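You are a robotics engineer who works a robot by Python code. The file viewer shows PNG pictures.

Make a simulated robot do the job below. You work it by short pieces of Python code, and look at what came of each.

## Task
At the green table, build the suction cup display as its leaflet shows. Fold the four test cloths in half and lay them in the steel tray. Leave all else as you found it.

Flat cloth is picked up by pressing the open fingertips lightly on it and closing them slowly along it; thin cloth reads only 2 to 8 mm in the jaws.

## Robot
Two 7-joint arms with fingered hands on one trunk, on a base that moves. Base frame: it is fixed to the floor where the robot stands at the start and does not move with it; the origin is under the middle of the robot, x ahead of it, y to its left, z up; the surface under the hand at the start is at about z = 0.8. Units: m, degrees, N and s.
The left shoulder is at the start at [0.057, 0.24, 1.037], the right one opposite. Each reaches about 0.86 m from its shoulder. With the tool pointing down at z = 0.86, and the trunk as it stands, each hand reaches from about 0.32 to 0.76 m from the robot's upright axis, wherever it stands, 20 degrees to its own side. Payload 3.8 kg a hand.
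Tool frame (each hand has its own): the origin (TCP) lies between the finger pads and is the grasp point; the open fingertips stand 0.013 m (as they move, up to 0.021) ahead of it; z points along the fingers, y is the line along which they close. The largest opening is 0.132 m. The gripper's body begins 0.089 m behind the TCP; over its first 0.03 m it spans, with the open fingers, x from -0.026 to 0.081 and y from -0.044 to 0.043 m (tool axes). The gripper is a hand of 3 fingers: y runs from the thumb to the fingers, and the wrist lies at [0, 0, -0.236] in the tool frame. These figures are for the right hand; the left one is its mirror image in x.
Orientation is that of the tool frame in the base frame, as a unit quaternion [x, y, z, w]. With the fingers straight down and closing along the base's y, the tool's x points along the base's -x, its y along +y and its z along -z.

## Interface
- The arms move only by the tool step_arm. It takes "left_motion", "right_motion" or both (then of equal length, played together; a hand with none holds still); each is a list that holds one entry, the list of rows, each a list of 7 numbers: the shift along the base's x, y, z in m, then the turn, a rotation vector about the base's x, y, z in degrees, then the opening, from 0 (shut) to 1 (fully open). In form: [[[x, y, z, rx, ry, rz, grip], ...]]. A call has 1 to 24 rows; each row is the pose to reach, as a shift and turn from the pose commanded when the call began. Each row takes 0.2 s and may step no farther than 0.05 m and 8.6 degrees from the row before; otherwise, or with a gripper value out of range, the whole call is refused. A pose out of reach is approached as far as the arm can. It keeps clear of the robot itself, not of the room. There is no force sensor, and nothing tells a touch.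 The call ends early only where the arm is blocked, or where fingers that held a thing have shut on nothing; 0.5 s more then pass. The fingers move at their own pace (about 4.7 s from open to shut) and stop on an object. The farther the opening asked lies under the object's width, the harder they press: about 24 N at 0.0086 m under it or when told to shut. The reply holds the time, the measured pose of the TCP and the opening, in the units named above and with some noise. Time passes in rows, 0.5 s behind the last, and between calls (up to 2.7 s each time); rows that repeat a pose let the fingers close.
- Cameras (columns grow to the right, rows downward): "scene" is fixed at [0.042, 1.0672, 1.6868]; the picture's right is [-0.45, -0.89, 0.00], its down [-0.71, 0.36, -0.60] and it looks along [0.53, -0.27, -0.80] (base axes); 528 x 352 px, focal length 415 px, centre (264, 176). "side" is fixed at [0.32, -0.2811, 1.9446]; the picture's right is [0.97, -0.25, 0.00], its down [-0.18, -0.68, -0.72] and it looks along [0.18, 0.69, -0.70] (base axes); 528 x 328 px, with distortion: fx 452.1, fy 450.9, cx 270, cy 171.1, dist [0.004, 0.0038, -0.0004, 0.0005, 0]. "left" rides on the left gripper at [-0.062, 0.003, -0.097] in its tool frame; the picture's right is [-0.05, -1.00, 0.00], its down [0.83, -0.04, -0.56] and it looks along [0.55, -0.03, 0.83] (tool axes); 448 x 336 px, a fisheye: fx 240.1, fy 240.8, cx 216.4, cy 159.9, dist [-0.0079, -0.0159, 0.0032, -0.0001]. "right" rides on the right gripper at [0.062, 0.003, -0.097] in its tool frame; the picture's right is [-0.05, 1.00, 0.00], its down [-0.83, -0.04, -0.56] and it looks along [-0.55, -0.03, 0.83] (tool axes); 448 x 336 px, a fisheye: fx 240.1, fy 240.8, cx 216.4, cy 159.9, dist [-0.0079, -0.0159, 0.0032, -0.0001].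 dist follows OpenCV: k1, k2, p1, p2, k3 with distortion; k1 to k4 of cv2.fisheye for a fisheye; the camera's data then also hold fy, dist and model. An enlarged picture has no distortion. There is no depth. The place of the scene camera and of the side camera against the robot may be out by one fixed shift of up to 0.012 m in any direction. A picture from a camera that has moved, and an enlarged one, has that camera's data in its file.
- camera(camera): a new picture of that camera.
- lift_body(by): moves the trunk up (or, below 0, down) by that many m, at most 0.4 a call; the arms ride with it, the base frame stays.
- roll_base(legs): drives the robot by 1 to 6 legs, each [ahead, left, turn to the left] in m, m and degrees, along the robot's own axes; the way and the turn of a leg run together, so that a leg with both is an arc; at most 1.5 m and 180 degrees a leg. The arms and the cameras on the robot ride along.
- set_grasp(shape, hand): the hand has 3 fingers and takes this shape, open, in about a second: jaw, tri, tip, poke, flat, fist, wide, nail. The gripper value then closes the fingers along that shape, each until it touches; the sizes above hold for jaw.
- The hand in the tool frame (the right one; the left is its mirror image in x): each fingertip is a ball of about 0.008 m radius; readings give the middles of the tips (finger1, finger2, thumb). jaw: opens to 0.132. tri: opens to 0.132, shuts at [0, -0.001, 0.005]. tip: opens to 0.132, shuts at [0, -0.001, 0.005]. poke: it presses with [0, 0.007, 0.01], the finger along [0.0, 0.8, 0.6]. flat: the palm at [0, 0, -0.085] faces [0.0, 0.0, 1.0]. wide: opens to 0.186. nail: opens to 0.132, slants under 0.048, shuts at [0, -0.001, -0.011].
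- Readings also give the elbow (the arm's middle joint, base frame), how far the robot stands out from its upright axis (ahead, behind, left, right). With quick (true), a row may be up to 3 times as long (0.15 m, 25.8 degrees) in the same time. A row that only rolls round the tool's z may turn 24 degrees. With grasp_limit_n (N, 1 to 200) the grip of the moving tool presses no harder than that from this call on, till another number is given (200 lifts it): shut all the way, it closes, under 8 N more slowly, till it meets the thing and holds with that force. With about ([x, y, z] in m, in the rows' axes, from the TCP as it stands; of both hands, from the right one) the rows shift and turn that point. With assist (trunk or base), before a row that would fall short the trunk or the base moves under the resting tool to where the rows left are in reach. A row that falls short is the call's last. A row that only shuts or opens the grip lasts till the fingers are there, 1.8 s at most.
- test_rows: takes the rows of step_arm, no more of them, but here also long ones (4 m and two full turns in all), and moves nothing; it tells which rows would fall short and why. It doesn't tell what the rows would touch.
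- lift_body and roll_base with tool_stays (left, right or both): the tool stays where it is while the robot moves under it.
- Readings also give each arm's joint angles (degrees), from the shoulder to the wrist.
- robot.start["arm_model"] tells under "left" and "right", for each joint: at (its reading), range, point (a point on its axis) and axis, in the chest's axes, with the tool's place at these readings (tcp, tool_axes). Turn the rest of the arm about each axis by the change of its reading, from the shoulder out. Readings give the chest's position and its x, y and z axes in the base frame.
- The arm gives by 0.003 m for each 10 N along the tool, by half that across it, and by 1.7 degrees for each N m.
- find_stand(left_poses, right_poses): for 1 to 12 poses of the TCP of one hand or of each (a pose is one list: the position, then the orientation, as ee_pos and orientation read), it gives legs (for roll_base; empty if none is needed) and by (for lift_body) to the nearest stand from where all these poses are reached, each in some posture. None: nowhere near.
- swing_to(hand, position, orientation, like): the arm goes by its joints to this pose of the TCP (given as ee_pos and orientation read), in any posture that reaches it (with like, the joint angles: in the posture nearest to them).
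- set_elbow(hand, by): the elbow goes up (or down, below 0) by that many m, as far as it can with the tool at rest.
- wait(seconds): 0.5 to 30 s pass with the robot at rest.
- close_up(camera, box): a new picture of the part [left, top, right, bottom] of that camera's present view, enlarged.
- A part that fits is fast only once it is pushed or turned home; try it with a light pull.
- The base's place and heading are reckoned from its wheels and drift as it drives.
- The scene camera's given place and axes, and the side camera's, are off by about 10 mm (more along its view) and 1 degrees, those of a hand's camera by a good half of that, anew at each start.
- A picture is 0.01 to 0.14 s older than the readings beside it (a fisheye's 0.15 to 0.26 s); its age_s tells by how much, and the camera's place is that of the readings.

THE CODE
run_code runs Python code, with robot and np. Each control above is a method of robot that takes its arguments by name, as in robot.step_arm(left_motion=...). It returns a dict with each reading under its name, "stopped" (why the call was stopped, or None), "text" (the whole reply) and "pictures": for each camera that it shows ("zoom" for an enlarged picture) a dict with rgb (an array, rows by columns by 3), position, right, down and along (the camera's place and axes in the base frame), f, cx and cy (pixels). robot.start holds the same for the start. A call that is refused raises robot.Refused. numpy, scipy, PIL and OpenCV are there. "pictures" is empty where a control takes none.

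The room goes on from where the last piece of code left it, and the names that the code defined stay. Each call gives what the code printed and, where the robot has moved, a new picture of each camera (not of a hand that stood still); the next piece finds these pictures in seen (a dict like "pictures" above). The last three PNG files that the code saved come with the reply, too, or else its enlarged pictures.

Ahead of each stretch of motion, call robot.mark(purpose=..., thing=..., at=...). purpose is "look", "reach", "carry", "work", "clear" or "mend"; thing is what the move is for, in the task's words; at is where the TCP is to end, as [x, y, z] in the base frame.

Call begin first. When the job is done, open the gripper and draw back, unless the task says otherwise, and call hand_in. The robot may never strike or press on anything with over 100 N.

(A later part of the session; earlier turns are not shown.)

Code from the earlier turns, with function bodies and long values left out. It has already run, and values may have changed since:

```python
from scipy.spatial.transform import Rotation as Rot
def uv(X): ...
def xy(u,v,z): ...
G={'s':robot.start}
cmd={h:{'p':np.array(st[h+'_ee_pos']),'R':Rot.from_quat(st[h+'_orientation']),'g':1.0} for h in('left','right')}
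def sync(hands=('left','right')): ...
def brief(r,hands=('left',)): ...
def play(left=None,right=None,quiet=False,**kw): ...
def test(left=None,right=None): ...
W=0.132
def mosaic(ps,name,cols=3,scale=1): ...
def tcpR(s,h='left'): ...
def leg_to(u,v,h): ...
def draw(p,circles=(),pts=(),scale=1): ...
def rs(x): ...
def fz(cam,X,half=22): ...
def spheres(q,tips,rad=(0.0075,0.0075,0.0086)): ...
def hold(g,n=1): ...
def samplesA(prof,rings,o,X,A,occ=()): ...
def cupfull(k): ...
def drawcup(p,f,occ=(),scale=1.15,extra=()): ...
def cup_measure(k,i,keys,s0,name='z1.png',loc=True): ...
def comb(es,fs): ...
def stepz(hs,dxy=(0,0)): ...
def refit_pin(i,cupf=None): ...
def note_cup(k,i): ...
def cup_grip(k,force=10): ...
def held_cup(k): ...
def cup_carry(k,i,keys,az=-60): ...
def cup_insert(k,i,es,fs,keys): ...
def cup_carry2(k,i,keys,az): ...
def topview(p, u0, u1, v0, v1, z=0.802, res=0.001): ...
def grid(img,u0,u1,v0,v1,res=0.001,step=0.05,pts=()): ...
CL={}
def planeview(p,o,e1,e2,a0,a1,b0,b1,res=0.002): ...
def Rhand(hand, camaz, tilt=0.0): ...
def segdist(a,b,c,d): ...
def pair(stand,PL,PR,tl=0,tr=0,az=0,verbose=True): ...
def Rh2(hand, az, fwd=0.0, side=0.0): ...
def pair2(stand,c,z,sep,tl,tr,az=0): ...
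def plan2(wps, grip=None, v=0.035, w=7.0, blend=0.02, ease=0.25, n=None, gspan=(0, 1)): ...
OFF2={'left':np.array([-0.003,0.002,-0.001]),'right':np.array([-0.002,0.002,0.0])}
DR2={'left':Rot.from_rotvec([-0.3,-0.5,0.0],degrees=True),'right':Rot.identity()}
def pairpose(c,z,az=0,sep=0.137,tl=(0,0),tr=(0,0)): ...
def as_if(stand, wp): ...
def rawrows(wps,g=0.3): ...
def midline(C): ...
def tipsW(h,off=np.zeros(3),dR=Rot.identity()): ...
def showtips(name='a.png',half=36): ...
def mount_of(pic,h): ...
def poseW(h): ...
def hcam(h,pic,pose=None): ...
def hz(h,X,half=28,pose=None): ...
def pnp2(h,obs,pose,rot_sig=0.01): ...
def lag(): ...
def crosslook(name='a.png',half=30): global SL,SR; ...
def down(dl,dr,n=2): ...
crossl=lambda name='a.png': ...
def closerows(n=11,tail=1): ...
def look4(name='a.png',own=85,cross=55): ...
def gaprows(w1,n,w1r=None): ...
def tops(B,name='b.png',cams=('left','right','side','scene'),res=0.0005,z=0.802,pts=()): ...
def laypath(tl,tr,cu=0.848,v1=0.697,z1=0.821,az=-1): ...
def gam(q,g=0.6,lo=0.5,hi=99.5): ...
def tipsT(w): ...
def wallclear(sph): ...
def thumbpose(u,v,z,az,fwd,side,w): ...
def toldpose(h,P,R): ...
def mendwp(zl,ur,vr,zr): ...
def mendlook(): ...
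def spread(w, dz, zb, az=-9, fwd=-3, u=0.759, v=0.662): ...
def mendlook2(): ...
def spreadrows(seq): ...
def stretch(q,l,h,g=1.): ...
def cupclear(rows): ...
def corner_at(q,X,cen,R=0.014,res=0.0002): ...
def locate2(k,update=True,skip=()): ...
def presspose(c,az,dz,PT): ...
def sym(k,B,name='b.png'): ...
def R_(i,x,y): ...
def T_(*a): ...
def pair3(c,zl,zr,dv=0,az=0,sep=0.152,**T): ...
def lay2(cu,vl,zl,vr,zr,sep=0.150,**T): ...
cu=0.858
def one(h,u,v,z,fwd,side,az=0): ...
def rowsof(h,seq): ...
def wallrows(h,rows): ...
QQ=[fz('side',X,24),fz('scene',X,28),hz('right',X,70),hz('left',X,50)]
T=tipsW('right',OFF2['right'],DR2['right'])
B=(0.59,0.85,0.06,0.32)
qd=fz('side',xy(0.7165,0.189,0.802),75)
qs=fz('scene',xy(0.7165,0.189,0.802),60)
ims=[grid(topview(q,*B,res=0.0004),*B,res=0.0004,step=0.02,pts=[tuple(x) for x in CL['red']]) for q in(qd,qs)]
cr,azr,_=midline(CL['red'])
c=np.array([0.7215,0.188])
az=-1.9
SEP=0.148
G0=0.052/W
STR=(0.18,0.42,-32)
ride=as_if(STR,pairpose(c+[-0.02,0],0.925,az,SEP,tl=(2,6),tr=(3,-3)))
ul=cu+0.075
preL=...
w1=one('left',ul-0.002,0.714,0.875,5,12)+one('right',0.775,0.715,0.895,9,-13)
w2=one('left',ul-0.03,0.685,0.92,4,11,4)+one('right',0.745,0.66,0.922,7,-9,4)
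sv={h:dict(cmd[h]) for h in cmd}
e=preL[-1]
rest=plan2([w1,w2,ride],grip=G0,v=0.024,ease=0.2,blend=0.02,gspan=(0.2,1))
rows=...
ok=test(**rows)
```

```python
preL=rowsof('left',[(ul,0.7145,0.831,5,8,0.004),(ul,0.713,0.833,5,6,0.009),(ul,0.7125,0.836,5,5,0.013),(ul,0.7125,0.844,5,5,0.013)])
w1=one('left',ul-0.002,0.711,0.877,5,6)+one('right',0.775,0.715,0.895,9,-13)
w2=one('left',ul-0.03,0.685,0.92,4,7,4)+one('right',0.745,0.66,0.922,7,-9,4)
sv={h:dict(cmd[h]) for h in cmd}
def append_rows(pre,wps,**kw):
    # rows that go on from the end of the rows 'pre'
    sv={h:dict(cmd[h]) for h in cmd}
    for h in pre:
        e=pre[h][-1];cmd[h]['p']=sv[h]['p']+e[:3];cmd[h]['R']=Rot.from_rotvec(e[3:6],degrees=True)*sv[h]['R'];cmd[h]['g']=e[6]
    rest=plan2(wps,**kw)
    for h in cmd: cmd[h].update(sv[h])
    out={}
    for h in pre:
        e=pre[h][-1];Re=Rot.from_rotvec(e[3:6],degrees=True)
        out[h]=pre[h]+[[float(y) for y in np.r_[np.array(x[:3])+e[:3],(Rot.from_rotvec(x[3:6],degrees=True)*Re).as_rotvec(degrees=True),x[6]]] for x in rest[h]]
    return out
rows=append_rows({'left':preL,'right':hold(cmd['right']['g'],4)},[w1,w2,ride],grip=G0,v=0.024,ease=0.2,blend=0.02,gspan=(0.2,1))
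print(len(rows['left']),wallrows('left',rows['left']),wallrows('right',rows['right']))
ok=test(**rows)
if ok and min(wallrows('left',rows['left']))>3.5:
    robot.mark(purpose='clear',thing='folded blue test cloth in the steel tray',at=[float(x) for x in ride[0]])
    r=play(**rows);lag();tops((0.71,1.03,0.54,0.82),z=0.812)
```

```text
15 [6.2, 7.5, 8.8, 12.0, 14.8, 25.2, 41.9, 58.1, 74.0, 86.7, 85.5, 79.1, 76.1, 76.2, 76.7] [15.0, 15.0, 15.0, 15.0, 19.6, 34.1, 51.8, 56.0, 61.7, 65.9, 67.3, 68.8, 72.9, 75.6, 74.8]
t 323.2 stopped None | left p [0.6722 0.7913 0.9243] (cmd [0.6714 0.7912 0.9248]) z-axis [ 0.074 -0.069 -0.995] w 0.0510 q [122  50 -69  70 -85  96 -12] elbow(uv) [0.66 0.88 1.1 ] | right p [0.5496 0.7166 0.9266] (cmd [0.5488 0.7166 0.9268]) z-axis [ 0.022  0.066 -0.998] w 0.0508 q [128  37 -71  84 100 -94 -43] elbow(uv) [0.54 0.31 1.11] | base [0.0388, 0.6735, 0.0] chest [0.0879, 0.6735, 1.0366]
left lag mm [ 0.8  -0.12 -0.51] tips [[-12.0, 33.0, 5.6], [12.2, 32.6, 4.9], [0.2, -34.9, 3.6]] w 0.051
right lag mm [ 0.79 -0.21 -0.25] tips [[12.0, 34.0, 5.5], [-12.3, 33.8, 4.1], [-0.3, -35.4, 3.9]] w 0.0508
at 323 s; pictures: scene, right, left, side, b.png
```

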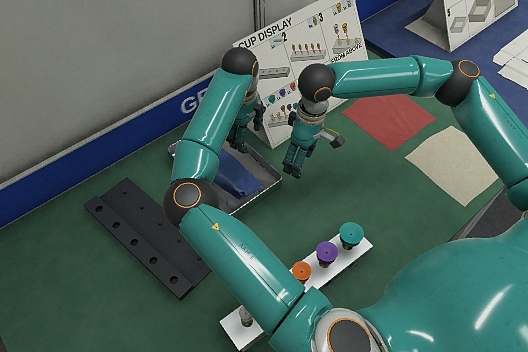

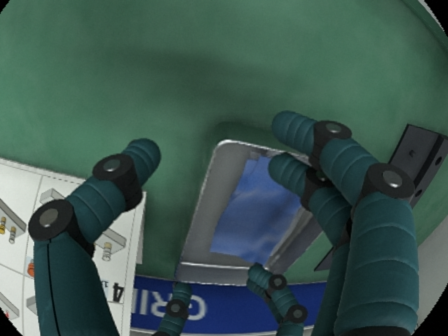

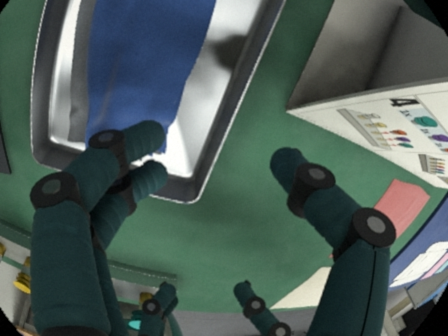

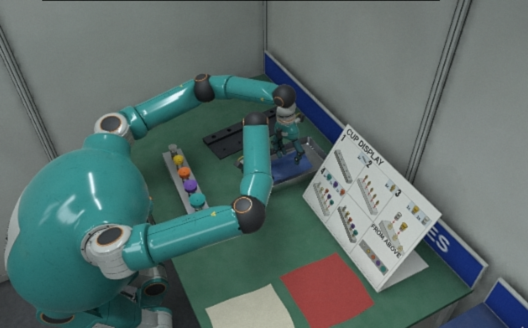

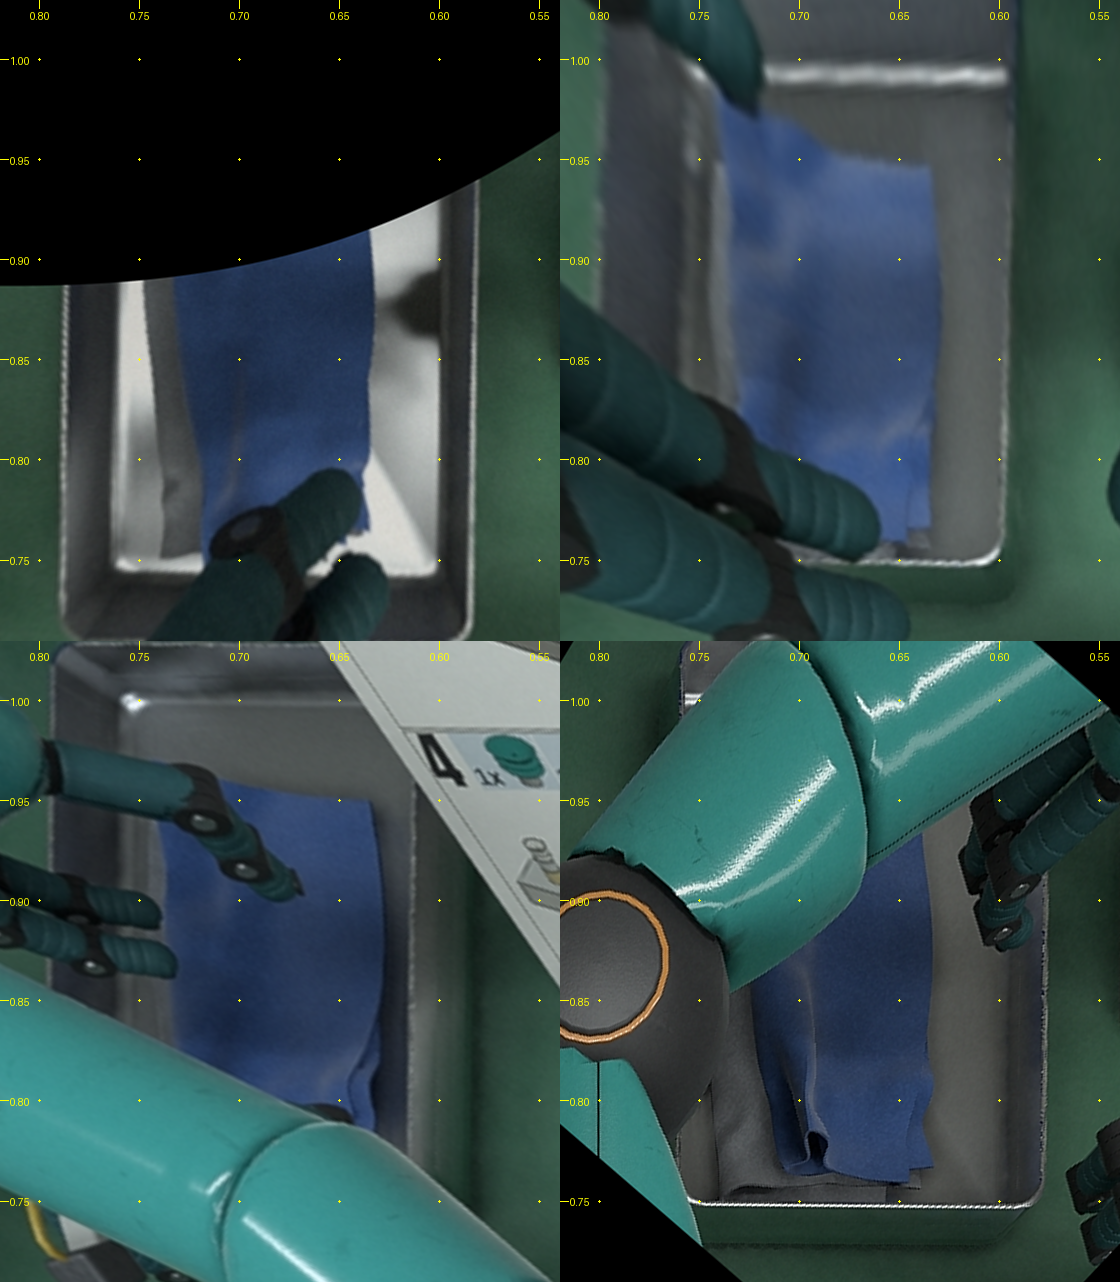

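```python
leg=leg_to(*STR);print(leg)
robot.mark(purpose='reach',thing='red test cloth',at=[float(x) for x in pairpose(c,0.812,az,SEP)[0]])
r=robot.roll_base(legs=[leg]);G['s']=r;sync();brief(r,('left','right'))
bx,by,bh=r['robot x, y, heading'];print(uv([bx,by,0]),bh-13.3,uv(poseW('left')[0]),uv(poseW('right')[0]))
PT=dict(tl=(0,-0.3),tr=(0,-0.6))
if not r['stopped']:
    rows=plan2([pairpose(c+[-0.008,0],0.845,az,SEP,**PT)],v=0.022,ease=0.3)
    if test(**rows): r=play(**rows);lag()
```

```text
[0.0758468844661964, -0.21488275704937623, -18.7]
t 326.0 stopped None | left p [0.716  0.3583 0.9245] (cmd [0.716  0.3583 0.9245]) z-axis [ 0.049 -0.087 -0.995] w 0.0510 q [122  50 -69  70 -85  96 -12] elbow(uv) [0.69 0.49 1.1 ] | right p [0.5766 0.327  0.9264] (cmd [0.5766 0.327  0.9264]) z-axis [ 0.042  0.058 -0.997] w 0.0508 q [128  37 -71  84 100 -94 -43] elbow(uv) [ 0.4  -0.01  1.11] | base [0.0801, 0.4473, -18.6] chest [0.1249, 0.4334, 1.0367]
[0.1809 0.4169 0.    ] -31.900000000000002 [0.7758 0.1858 0.9246] [0.6285 0.1906 0.9246]
t 327.6 stopped None | left p [0.7273 0.3616 0.8445] (cmd [0.7272 0.3617 0.8449]) z-axis [-0.013  0.007 -1.   ] w 0.0510 q [117  44 -73  62 -88  94 -16] elbow(uv) [0.69 0.46 1.06] | right p [0.5871 0.3304 0.8469] (cmd [0.5871 0.3303 0.8468]) z-axis [-0.003  0.008 -1.   ] w 0.0508 q [122  32 -75  80  95 -92 -44] elbow(uv) [0.41 0.   1.07] | base [0.0801, 0.4471, -18.6] chest [0.1248, 0.4336, 1.0367]
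left lag mm [ 0.07 -0.12 -0.42] tips [[-12.2, 34.0, 5.6], [12.2, 32.6, 4.9], [0.2, -34.9, 3.6]] w 0.051
right lag mm [-0.03  0.06  0.09] tips [[12.0, 34.0, 5.5], [-12.3, 33.8, 4.1], [-0.3, -35.4, 3.9]] w 0.0508
at 328 s; pictures: scene, right, left, side
```

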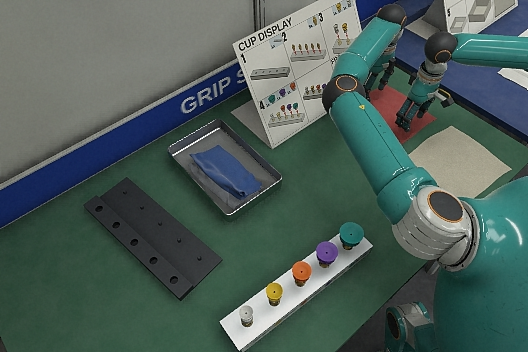

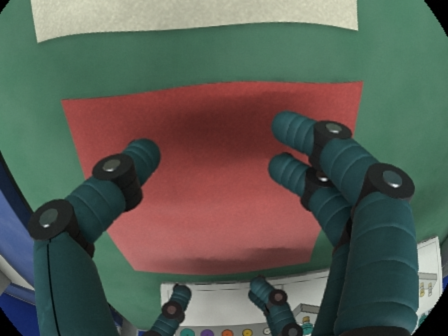

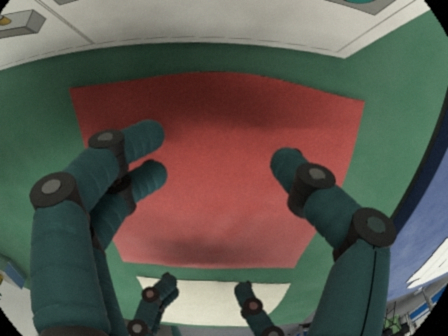

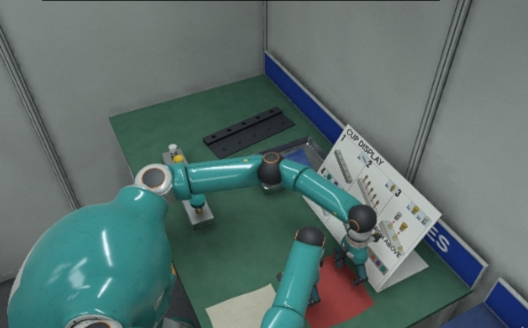

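```python
SL=seen['left'];SR=seen['right'];print(OFF2)
locate2('red')
mosaic([gam(fz('scene',xy(0.86,0.68,0.815),52),0.8),gam(fz('scene',xy(0.93,0.68,0.815),26),0.8)],'a.png',2,1.4)
```

```text
{'left': array([-0.0037,  0.001 ,  0.0001]), 'right': array([-0.0088,  0.0031, -0.0018])}
left shift(uv) [ 0.99 -0.58 -0.77] rot deg [0.12 0.13 0.22] rms 0.21 sd [0.29 0.51 0.35]
   dR [-0.27 -0.37  0.22] off [-2.7  0.7 -0.7]
right shift(uv) [ 1.23  0.67 -1.59] rot deg [ 0.25 -0.39  0.63] rms 0.45 sd [0.28 0.51 0.35]
   dR [ 0.25 -0.39  0.63] off [-7.7  4.  -3.4]
at 328 s; pictures: b.png, a.png
```

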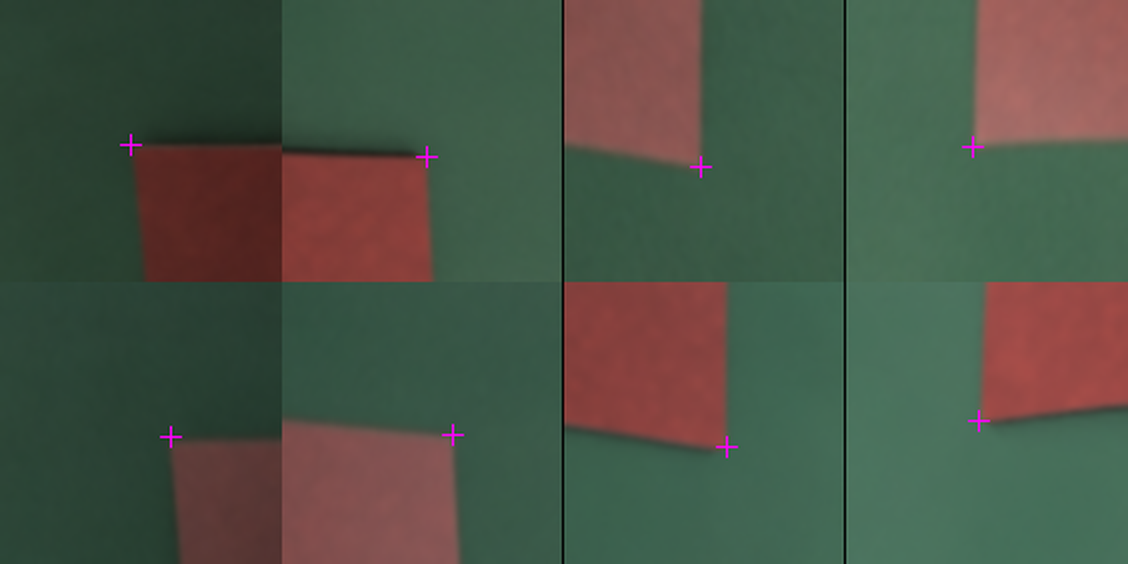

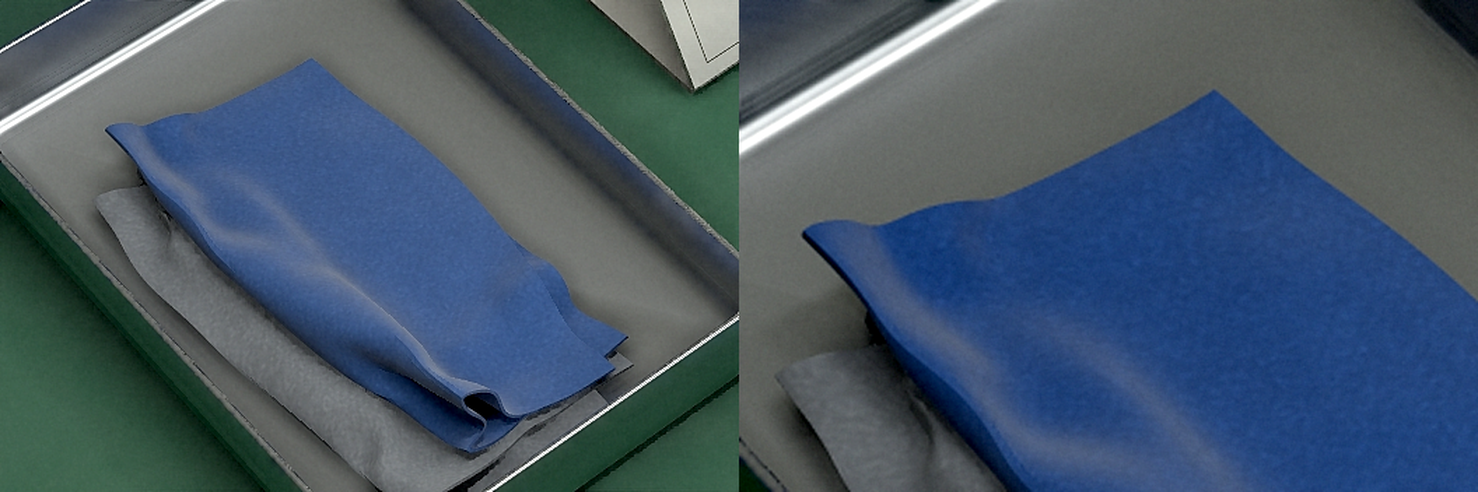

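```python
def pressT(c,az,dz,PT,zl=0.8145,zr=0.8172):
    w=list(pairpose(c,0.81,az,SEP,**PT));w[0]=w[0].copy();w[2]=w[2].copy();w[0][2]=zl+dz;w[2][2]=zr+dz;return tuple(w)
cp=c+[0,-0.002]
wl=[pressT(cp+[du,0],az,dz,PT) for du,dz in((-0.006,0.023),(-0.003,0.014),(-0.001,0.006),(0,0.0015),(0,-0.0012),(0,-0.0024))]
r=play(**rawrows(wl,g=G0));lag()
for h in('left','right'): print(h,'tilt dev(uv)',uv((tcpR(G['s'],h)[1]*cmd[h]['R'].inv()).as_rotvec(degrees=True)).round(2))
look4(own=100,cross=60)
```

```text
t 329.3 stopped None | left p [0.7344 0.3618 0.8145] (cmd [0.7344 0.3619 0.8121]) z-axis [-0.007  0.011 -1.   ] w 0.0513 q [115  43 -74  60 -89  92 -18] elbow(uv) [0.69 0.46 1.05] | right p [0.5944 0.3294 0.8176] (cmd [0.5943 0.3293 0.8148]) z-axis [-0.001  0.008 -1.   ] w 0.0513 q [121  31 -77  79  93 -88 -46] elbow(uv) [0.41 0.   1.06] | base [0.0801, 0.4471, -18.6] chest [0.1243, 0.4334, 1.0363]
left lag mm [ 0.02 -0.14  2.4 ] tips [[-12.4, 33.4, 4.9], [12.2, 32.6, 4.9], [0.2, -34.9, 3.6]] w 0.0513
right lag mm [0.07 0.08 2.8 ] tips [[11.8, 33.4, 5.1], [-12.3, 33.8, 4.1], [-0.3, -35.4, 3.9]] w 0.0513
left tilt dev(uv) [-0.08 -0.13 -0.04]
right tilt dev(uv) [-0.15 -0.04 -0.15]
at 329 s; pictures: scene, right, left, side, a.png
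```

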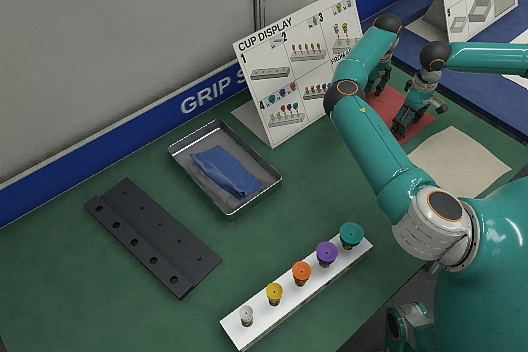

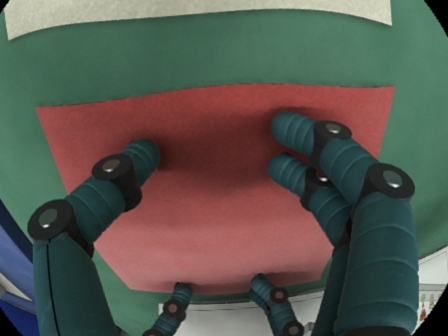

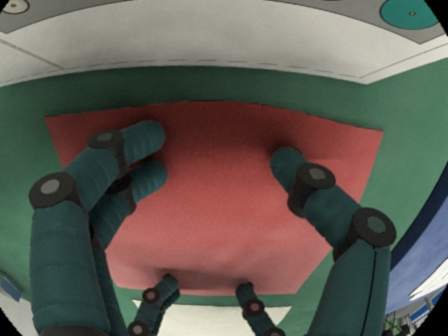

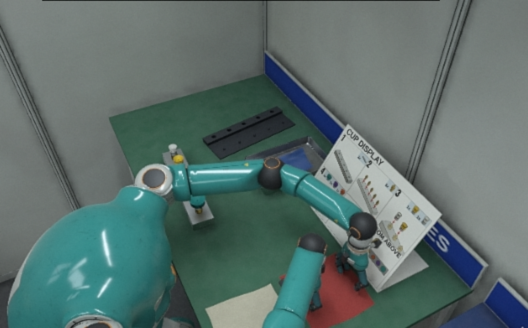

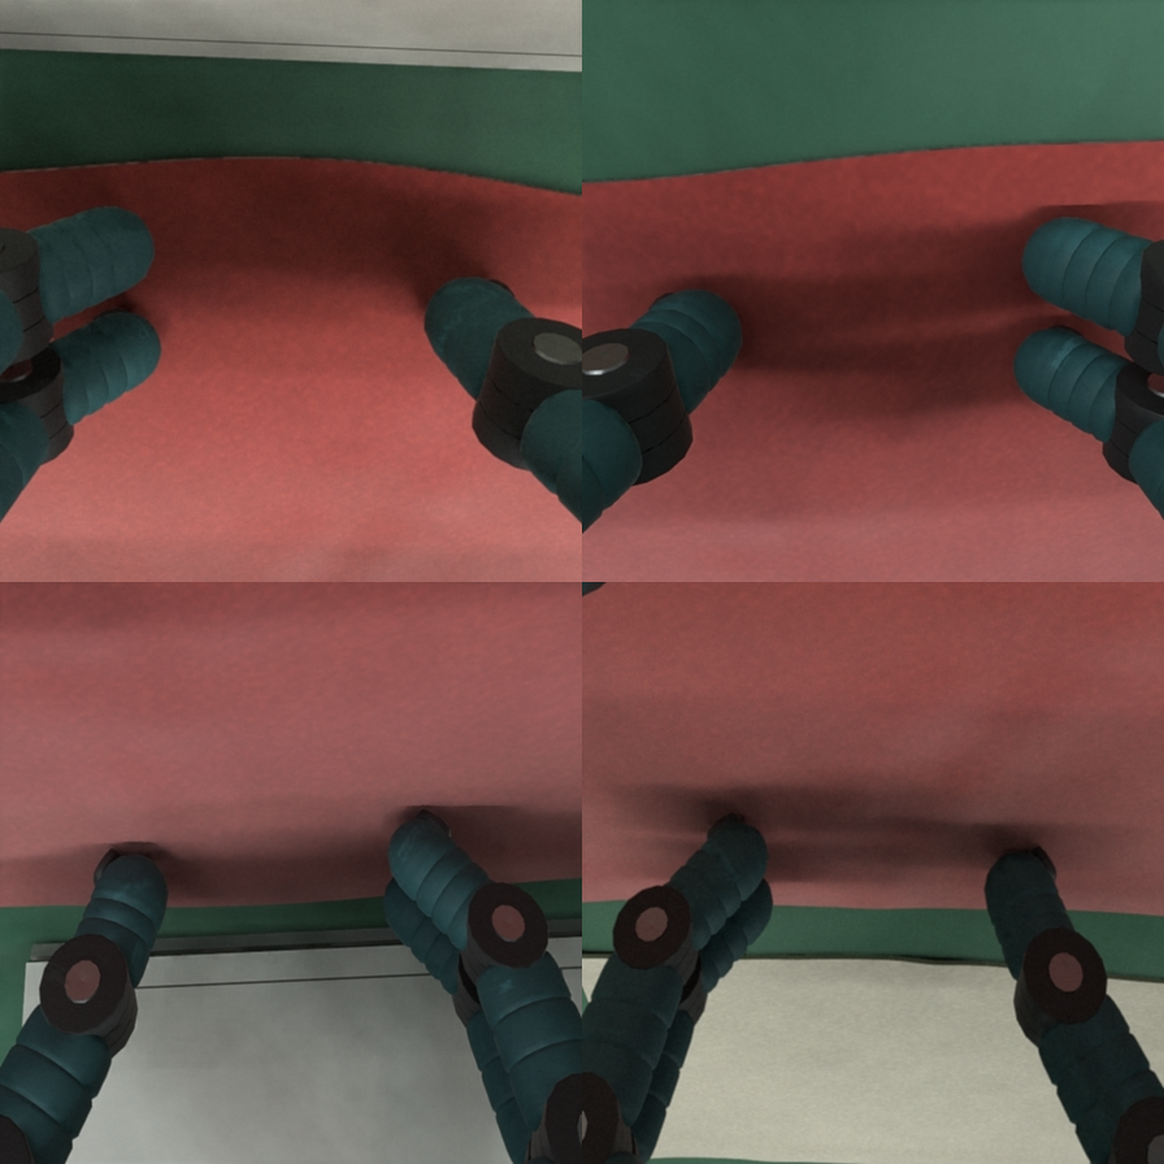

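```python
def gather(az,n=10,shift=0.034,dz=0.0012):
    d=xy(np.sin(np.radians(az)),-np.cos(np.radians(az)),0);out={}
    for h in('left','right'):
        g=cmd[h]['g']
        out[h]=[[float(x) for x in np.r_[d*shift*(i+1)/n+[0,0,-dz*np.clip((i-3)/(n-4),0,1)],0,0,0,g*(1-(i+1)/n)]] for i in range(n)]
    return out
rows=gather(az)
robot.mark(purpose='work',thing='red test cloth (pinch its midline to fold it)',at=[float(x) for x in cmd['left']['p']+rows['left'][-1][:3]])
if test(**rows):
    r=play(**rows);lag();Br=(0.59,0.85,0.04,0.31);sym('red',Br);look4()
```

```text
t 331.8 stopped None | left p [0.7408 0.3292 0.8126] (cmd [0.7411 0.3286 0.8109]) z-axis [-0.009  0.009 -1.   ] w 0.0084 q [117  35 -74  48 -90  91 -21] elbow(uv) [0.67 0.42 1.04] | right p [0.6012 0.2967 0.8158] (cmd [0.6011 0.296  0.8136]) z-axis [-0.001  0.01  -1.   ] w 0.0084 q [119  34 -77  79  93 -89 -49] elbow(uv) [ 0.4  -0.02  1.06] | base [0.0801, 0.4471, -18.6] chest [0.1244, 0.4339, 1.0363]
left lag mm [-0.13  0.64  1.7 ] tips [[-11.4, 8.6, 3.0], [11.2, 8.0, 3.0], [0.5, -4.2, -0.5]] w 0.0084
right lag mm [0.29 0.67 2.2 ] tips [[11.9, 8.1, 3.1], [-12.0, 6.5, 2.9], [0.2, -4.0, -0.7]] w 0.0084
TCPs [[0.7942, 0.1512], [0.6467, 0.1561]]
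left tilt dev [-0.17 -0.05  0.08]
right tilt dev [-0.02 -0.06 -0.04]
at 332 s; pictures: scene, right, left, side, b.png, a.png
```

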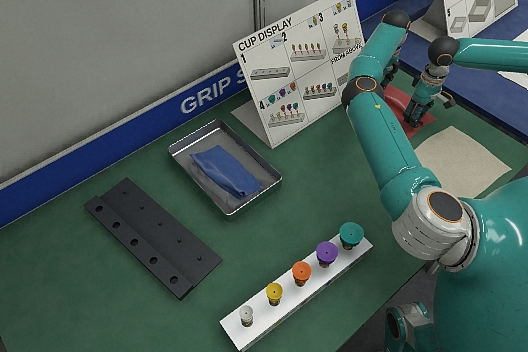

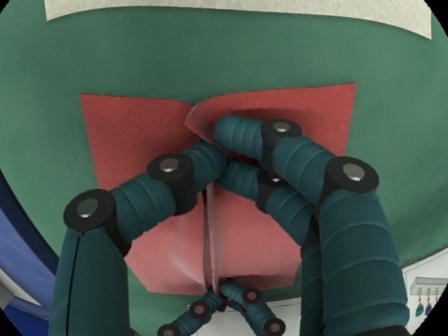

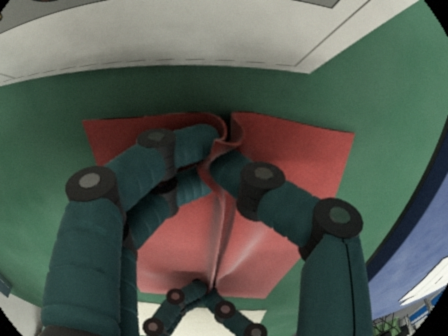

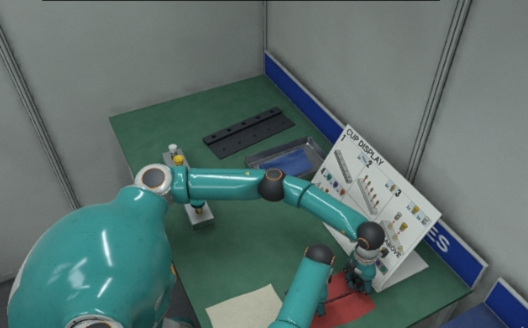

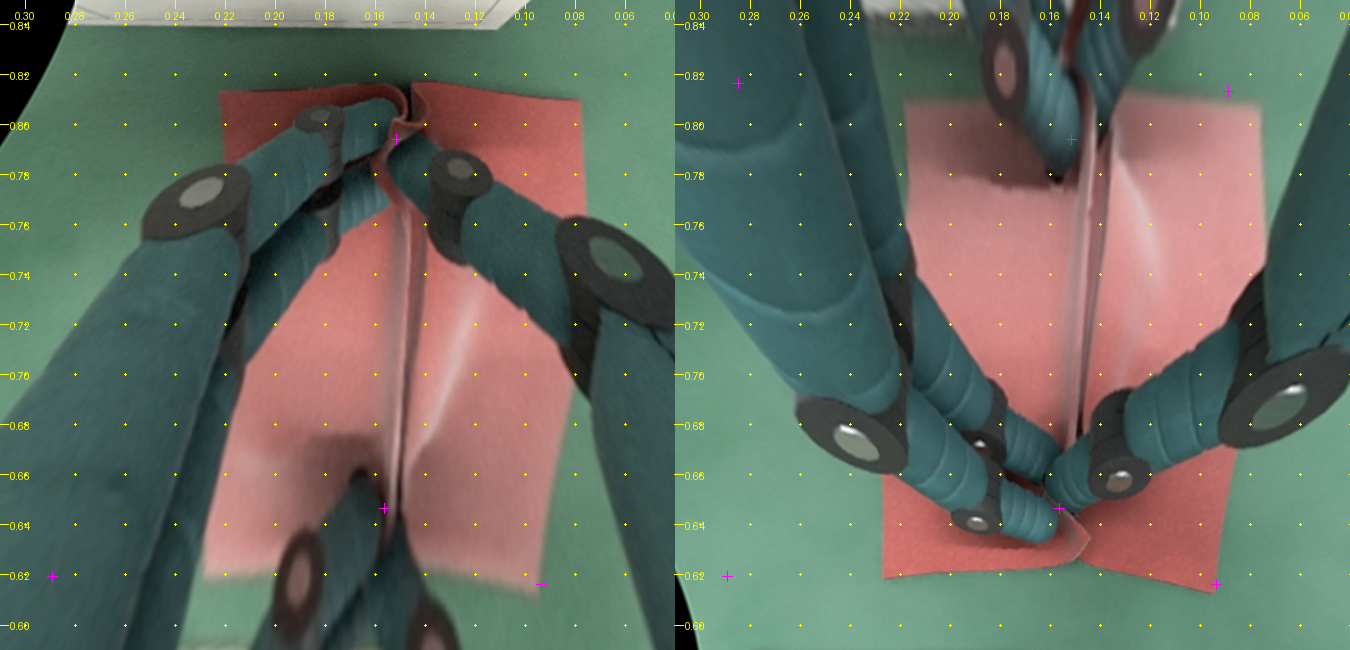

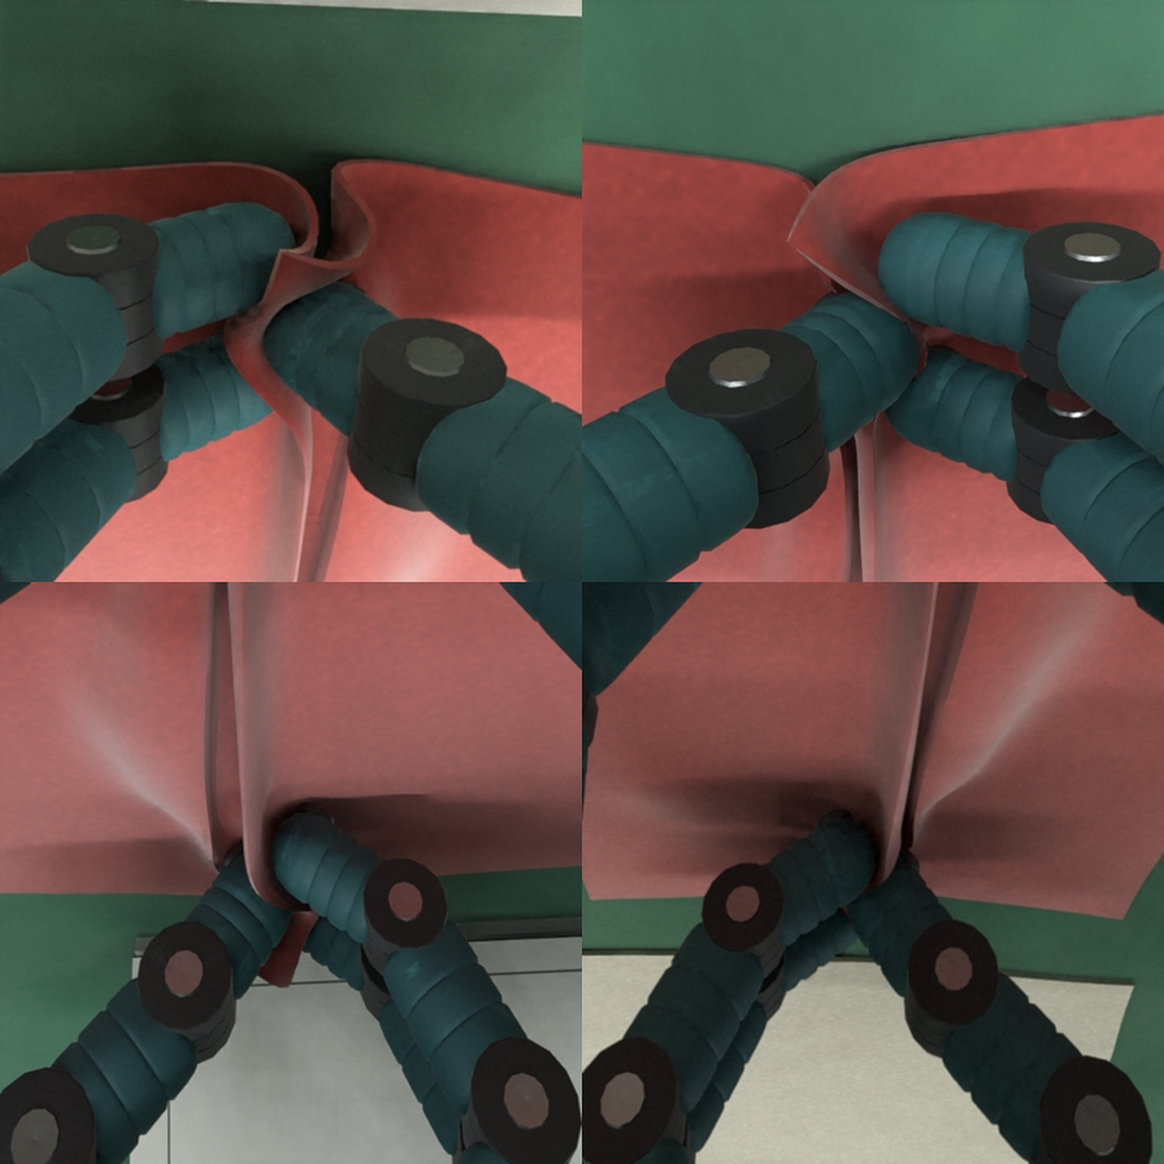

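```python
c1=(uv(poseW('left')[0])[:2]+uv(poseW('right')[0])[:2])/2
rows=plan2([pairpose(c1,0.848,az,SEP-0.002,**PT)],v=0.01,ease=0.3)
robot.mark(purpose='work',thing='red test cloth (lift by its midline so it folds in half)',at=[float(x) for x in pairpose(c1,0.94,az,SEP)[0]])
r=play(**rows);lag();look4(own=100,cross=70)
```

```text
t 333.3 stopped None | left p [0.7402 0.3303 0.8482] (cmd [0.7398 0.33   0.8487]) z-axis [-0.011  0.009 -1.   ] w 0.0055 q [120  36 -74  49 -88  95 -21] elbow(uv) [0.67 0.42 1.06] | right p [0.6016 0.2973 0.8517] (cmd [0.6018 0.2978 0.8514]) z-axis [-0.003  0.01  -1.   ] w 0.0049 q [122  35 -74  78  95 -92 -50] elbow(uv) [ 0.4  -0.01  1.07] | base [0.0801, 0.4471, -18.6] chest [0.1248, 0.4337, 1.0365]
left lag mm [ 0.42  0.16 -0.5 ] tips [[-11.8, 7.4, 4.1], [11.6, 6.7, 3.9], [0.1, -5.0, 1.4]] w 0.0055
right lag mm [-0.29 -0.46  0.31] tips [[12.6, 6.0, 3.8], [-12.3, 5.8, 3.3], [0.2, -3.0, -0.3]] w 0.0049
at 334 s; pictures: scene, right, left, side, a.png
```

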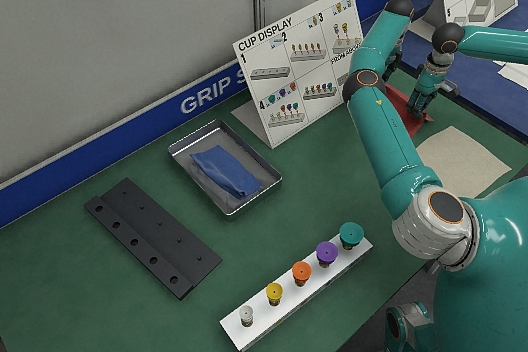

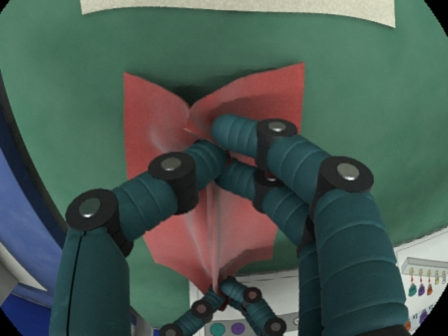

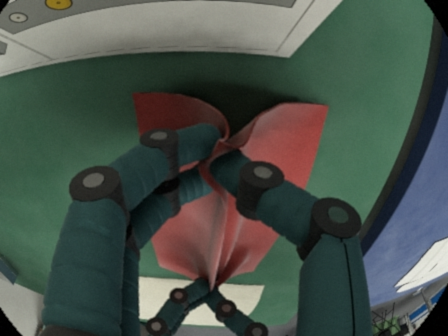

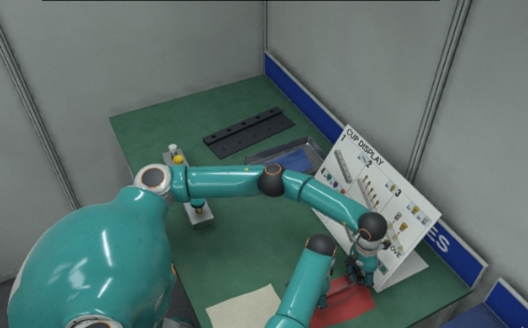

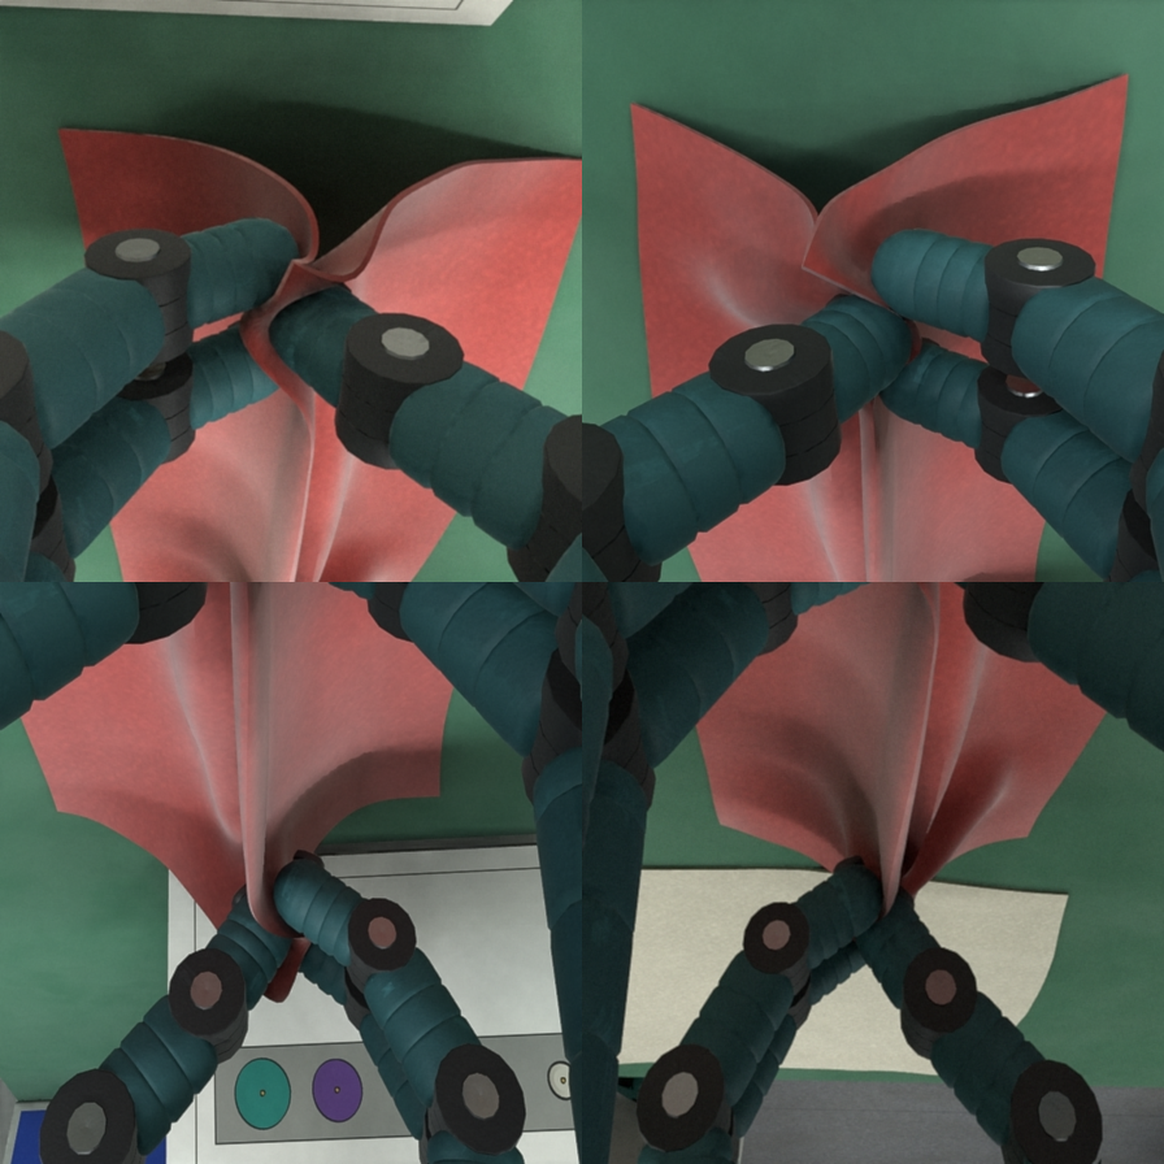

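```python
SEPc=SEP-0.002
wps=[pairpose(c1+[-0.003,0.002],0.89,az,SEPc,tl=(0.5,2),tr=(1,-1.5)),pairpose(c+[-0.025,-0.01],0.945,az,SEPc,tl=(2,6),tr=(3,-3))]
rows=plan2(wps,v=0.02,ease=0.3)
if test(**rows):
    r=play(**rows);lag();look4(own=110,cross=80)
    X=xy(0.70,0.18,0.9)
    mosaic([gam(fz('side',X,65),0.8),gam(fz('scene',X,55),0.8)],'b.png',2,1.4)
```

```text
t 335.9 stopped None | left p [0.7111 0.3477 0.9457] (cmd [0.7109 0.3482 0.9456]) z-axis [ 0.049 -0.089 -0.995] w 0.0055 q [124  48 -68  68 -85  98 -12] elbow(uv) [0.69 0.48 1.11] | right p [0.5723 0.3159 0.9485] (cmd [0.5728 0.316  0.9484]) z-axis [ 0.036  0.058 -0.998] w 0.0049 q [130  39 -70  84 102 -96 -44] elbow(uv) [ 0.39 -0.02  1.12] | base [0.0801, 0.4471, -18.6] chest [0.1248, 0.4337, 1.0365]
left lag mm [ 0.09 -0.53  0.11] tips [[-11.8, 7.4, 4.1], [11.6, 6.7, 3.9], [0.1, -5.0, 1.4]] w 0.0055
right lag mm [-0.54  0.06  0.07] tips [[12.6, 6.0, 3.8], [-12.3, 5.8, 3.3], [0.2, -3.0, -0.3]] w 0.0049
at 337 s; pictures: scene, right, left, side, a.png, b.png
```

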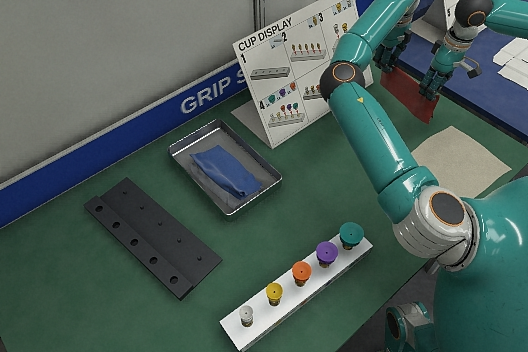

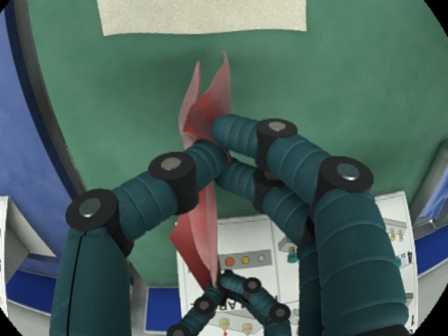

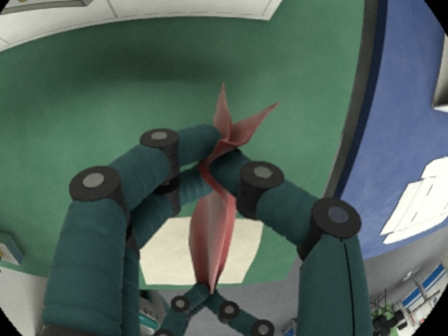

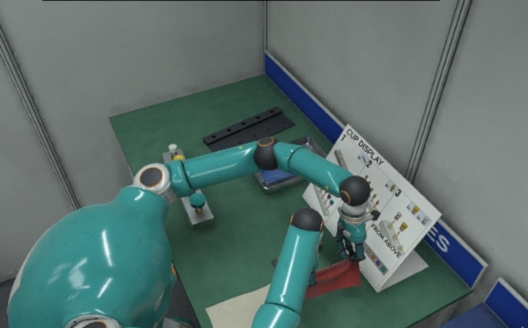

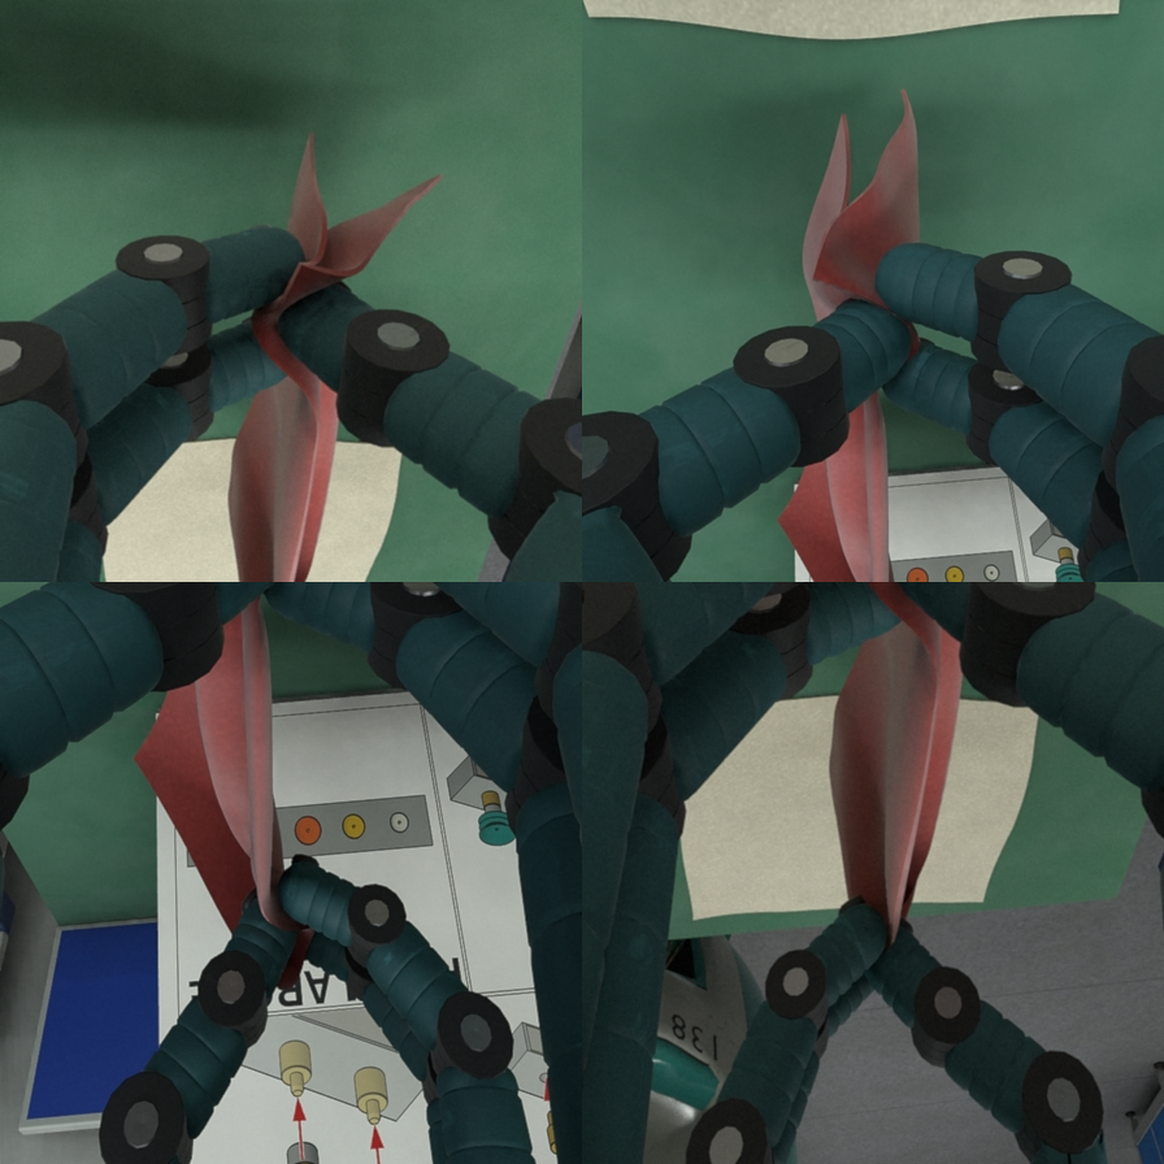

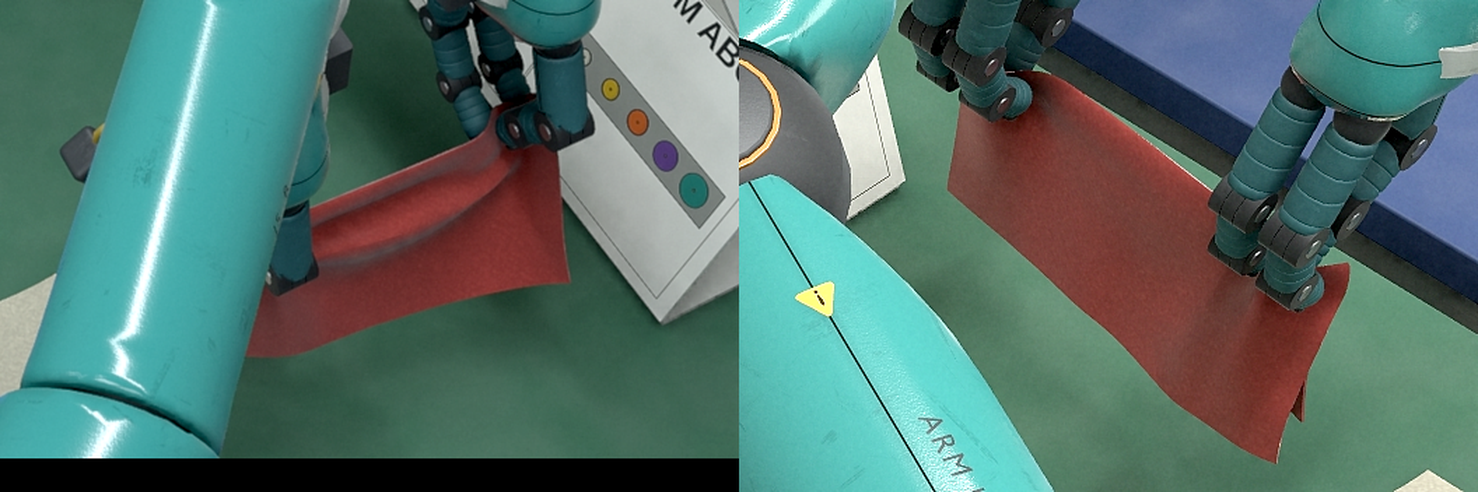

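```python
STT=(0.195,0.645,-13.3)
leg=leg_to(*STT);print(leg)
robot.mark(purpose='carry',thing='folded red test cloth to the steel tray',at=[float(x) for x in xy(0.945,0.71,0.842)])
r=robot.roll_base(legs=[leg]);G['s']=r;sync();brief(r,('left','right'))
bx,by,bh=r['robot x, y, heading'];print(uv([bx,by,0]),bh-13.3,uv(poseW('left')[0]),uv(poseW('right')[0]),r['left_width'],r['right_width']);lag()
showtips(half=36)
```

```text
[-0.07496731787547836, 0.21719297293131337, 18.6]
t 339.2 stopped None | left p [0.6739 0.7809 0.9456] (cmd [0.6739 0.7809 0.9456]) z-axis [ 0.073 -0.071 -0.995] w 0.0055 q [124  48 -68  68 -85  98 -12] elbow(uv) [0.66 0.87 1.11] | right p [0.5528 0.7065 0.9484] (cmd [0.5528 0.7065 0.9484]) z-axis [ 0.017  0.075 -0.997] w 0.0049 q [130  39 -70  84 102 -96 -44] elbow(uv) [0.53 0.3  1.12] | base [0.0464, 0.6709, -0.0] chest [0.0915, 0.6734, 1.0364]
[0.1995 0.6422 0.    ] -13.3 [0.833  0.6062 0.9449] [0.6939 0.5661 0.945 ] 0.0055 0.0049
left lag mm [0. 0. 0.] tips [[-11.8, 7.4, 4.1], [11.6, 6.7, 3.9], [0.1, -5.0, 1.4]] w 0.0055
right lag mm [0. 0. 0.] tips [[12.2, 5.9, 3.5], [-12.3, 5.8, 3.3], [0.2, -3.0, -0.3]] w 0.0049
at 340 s; pictures: scene, right, left, side, a.png
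```

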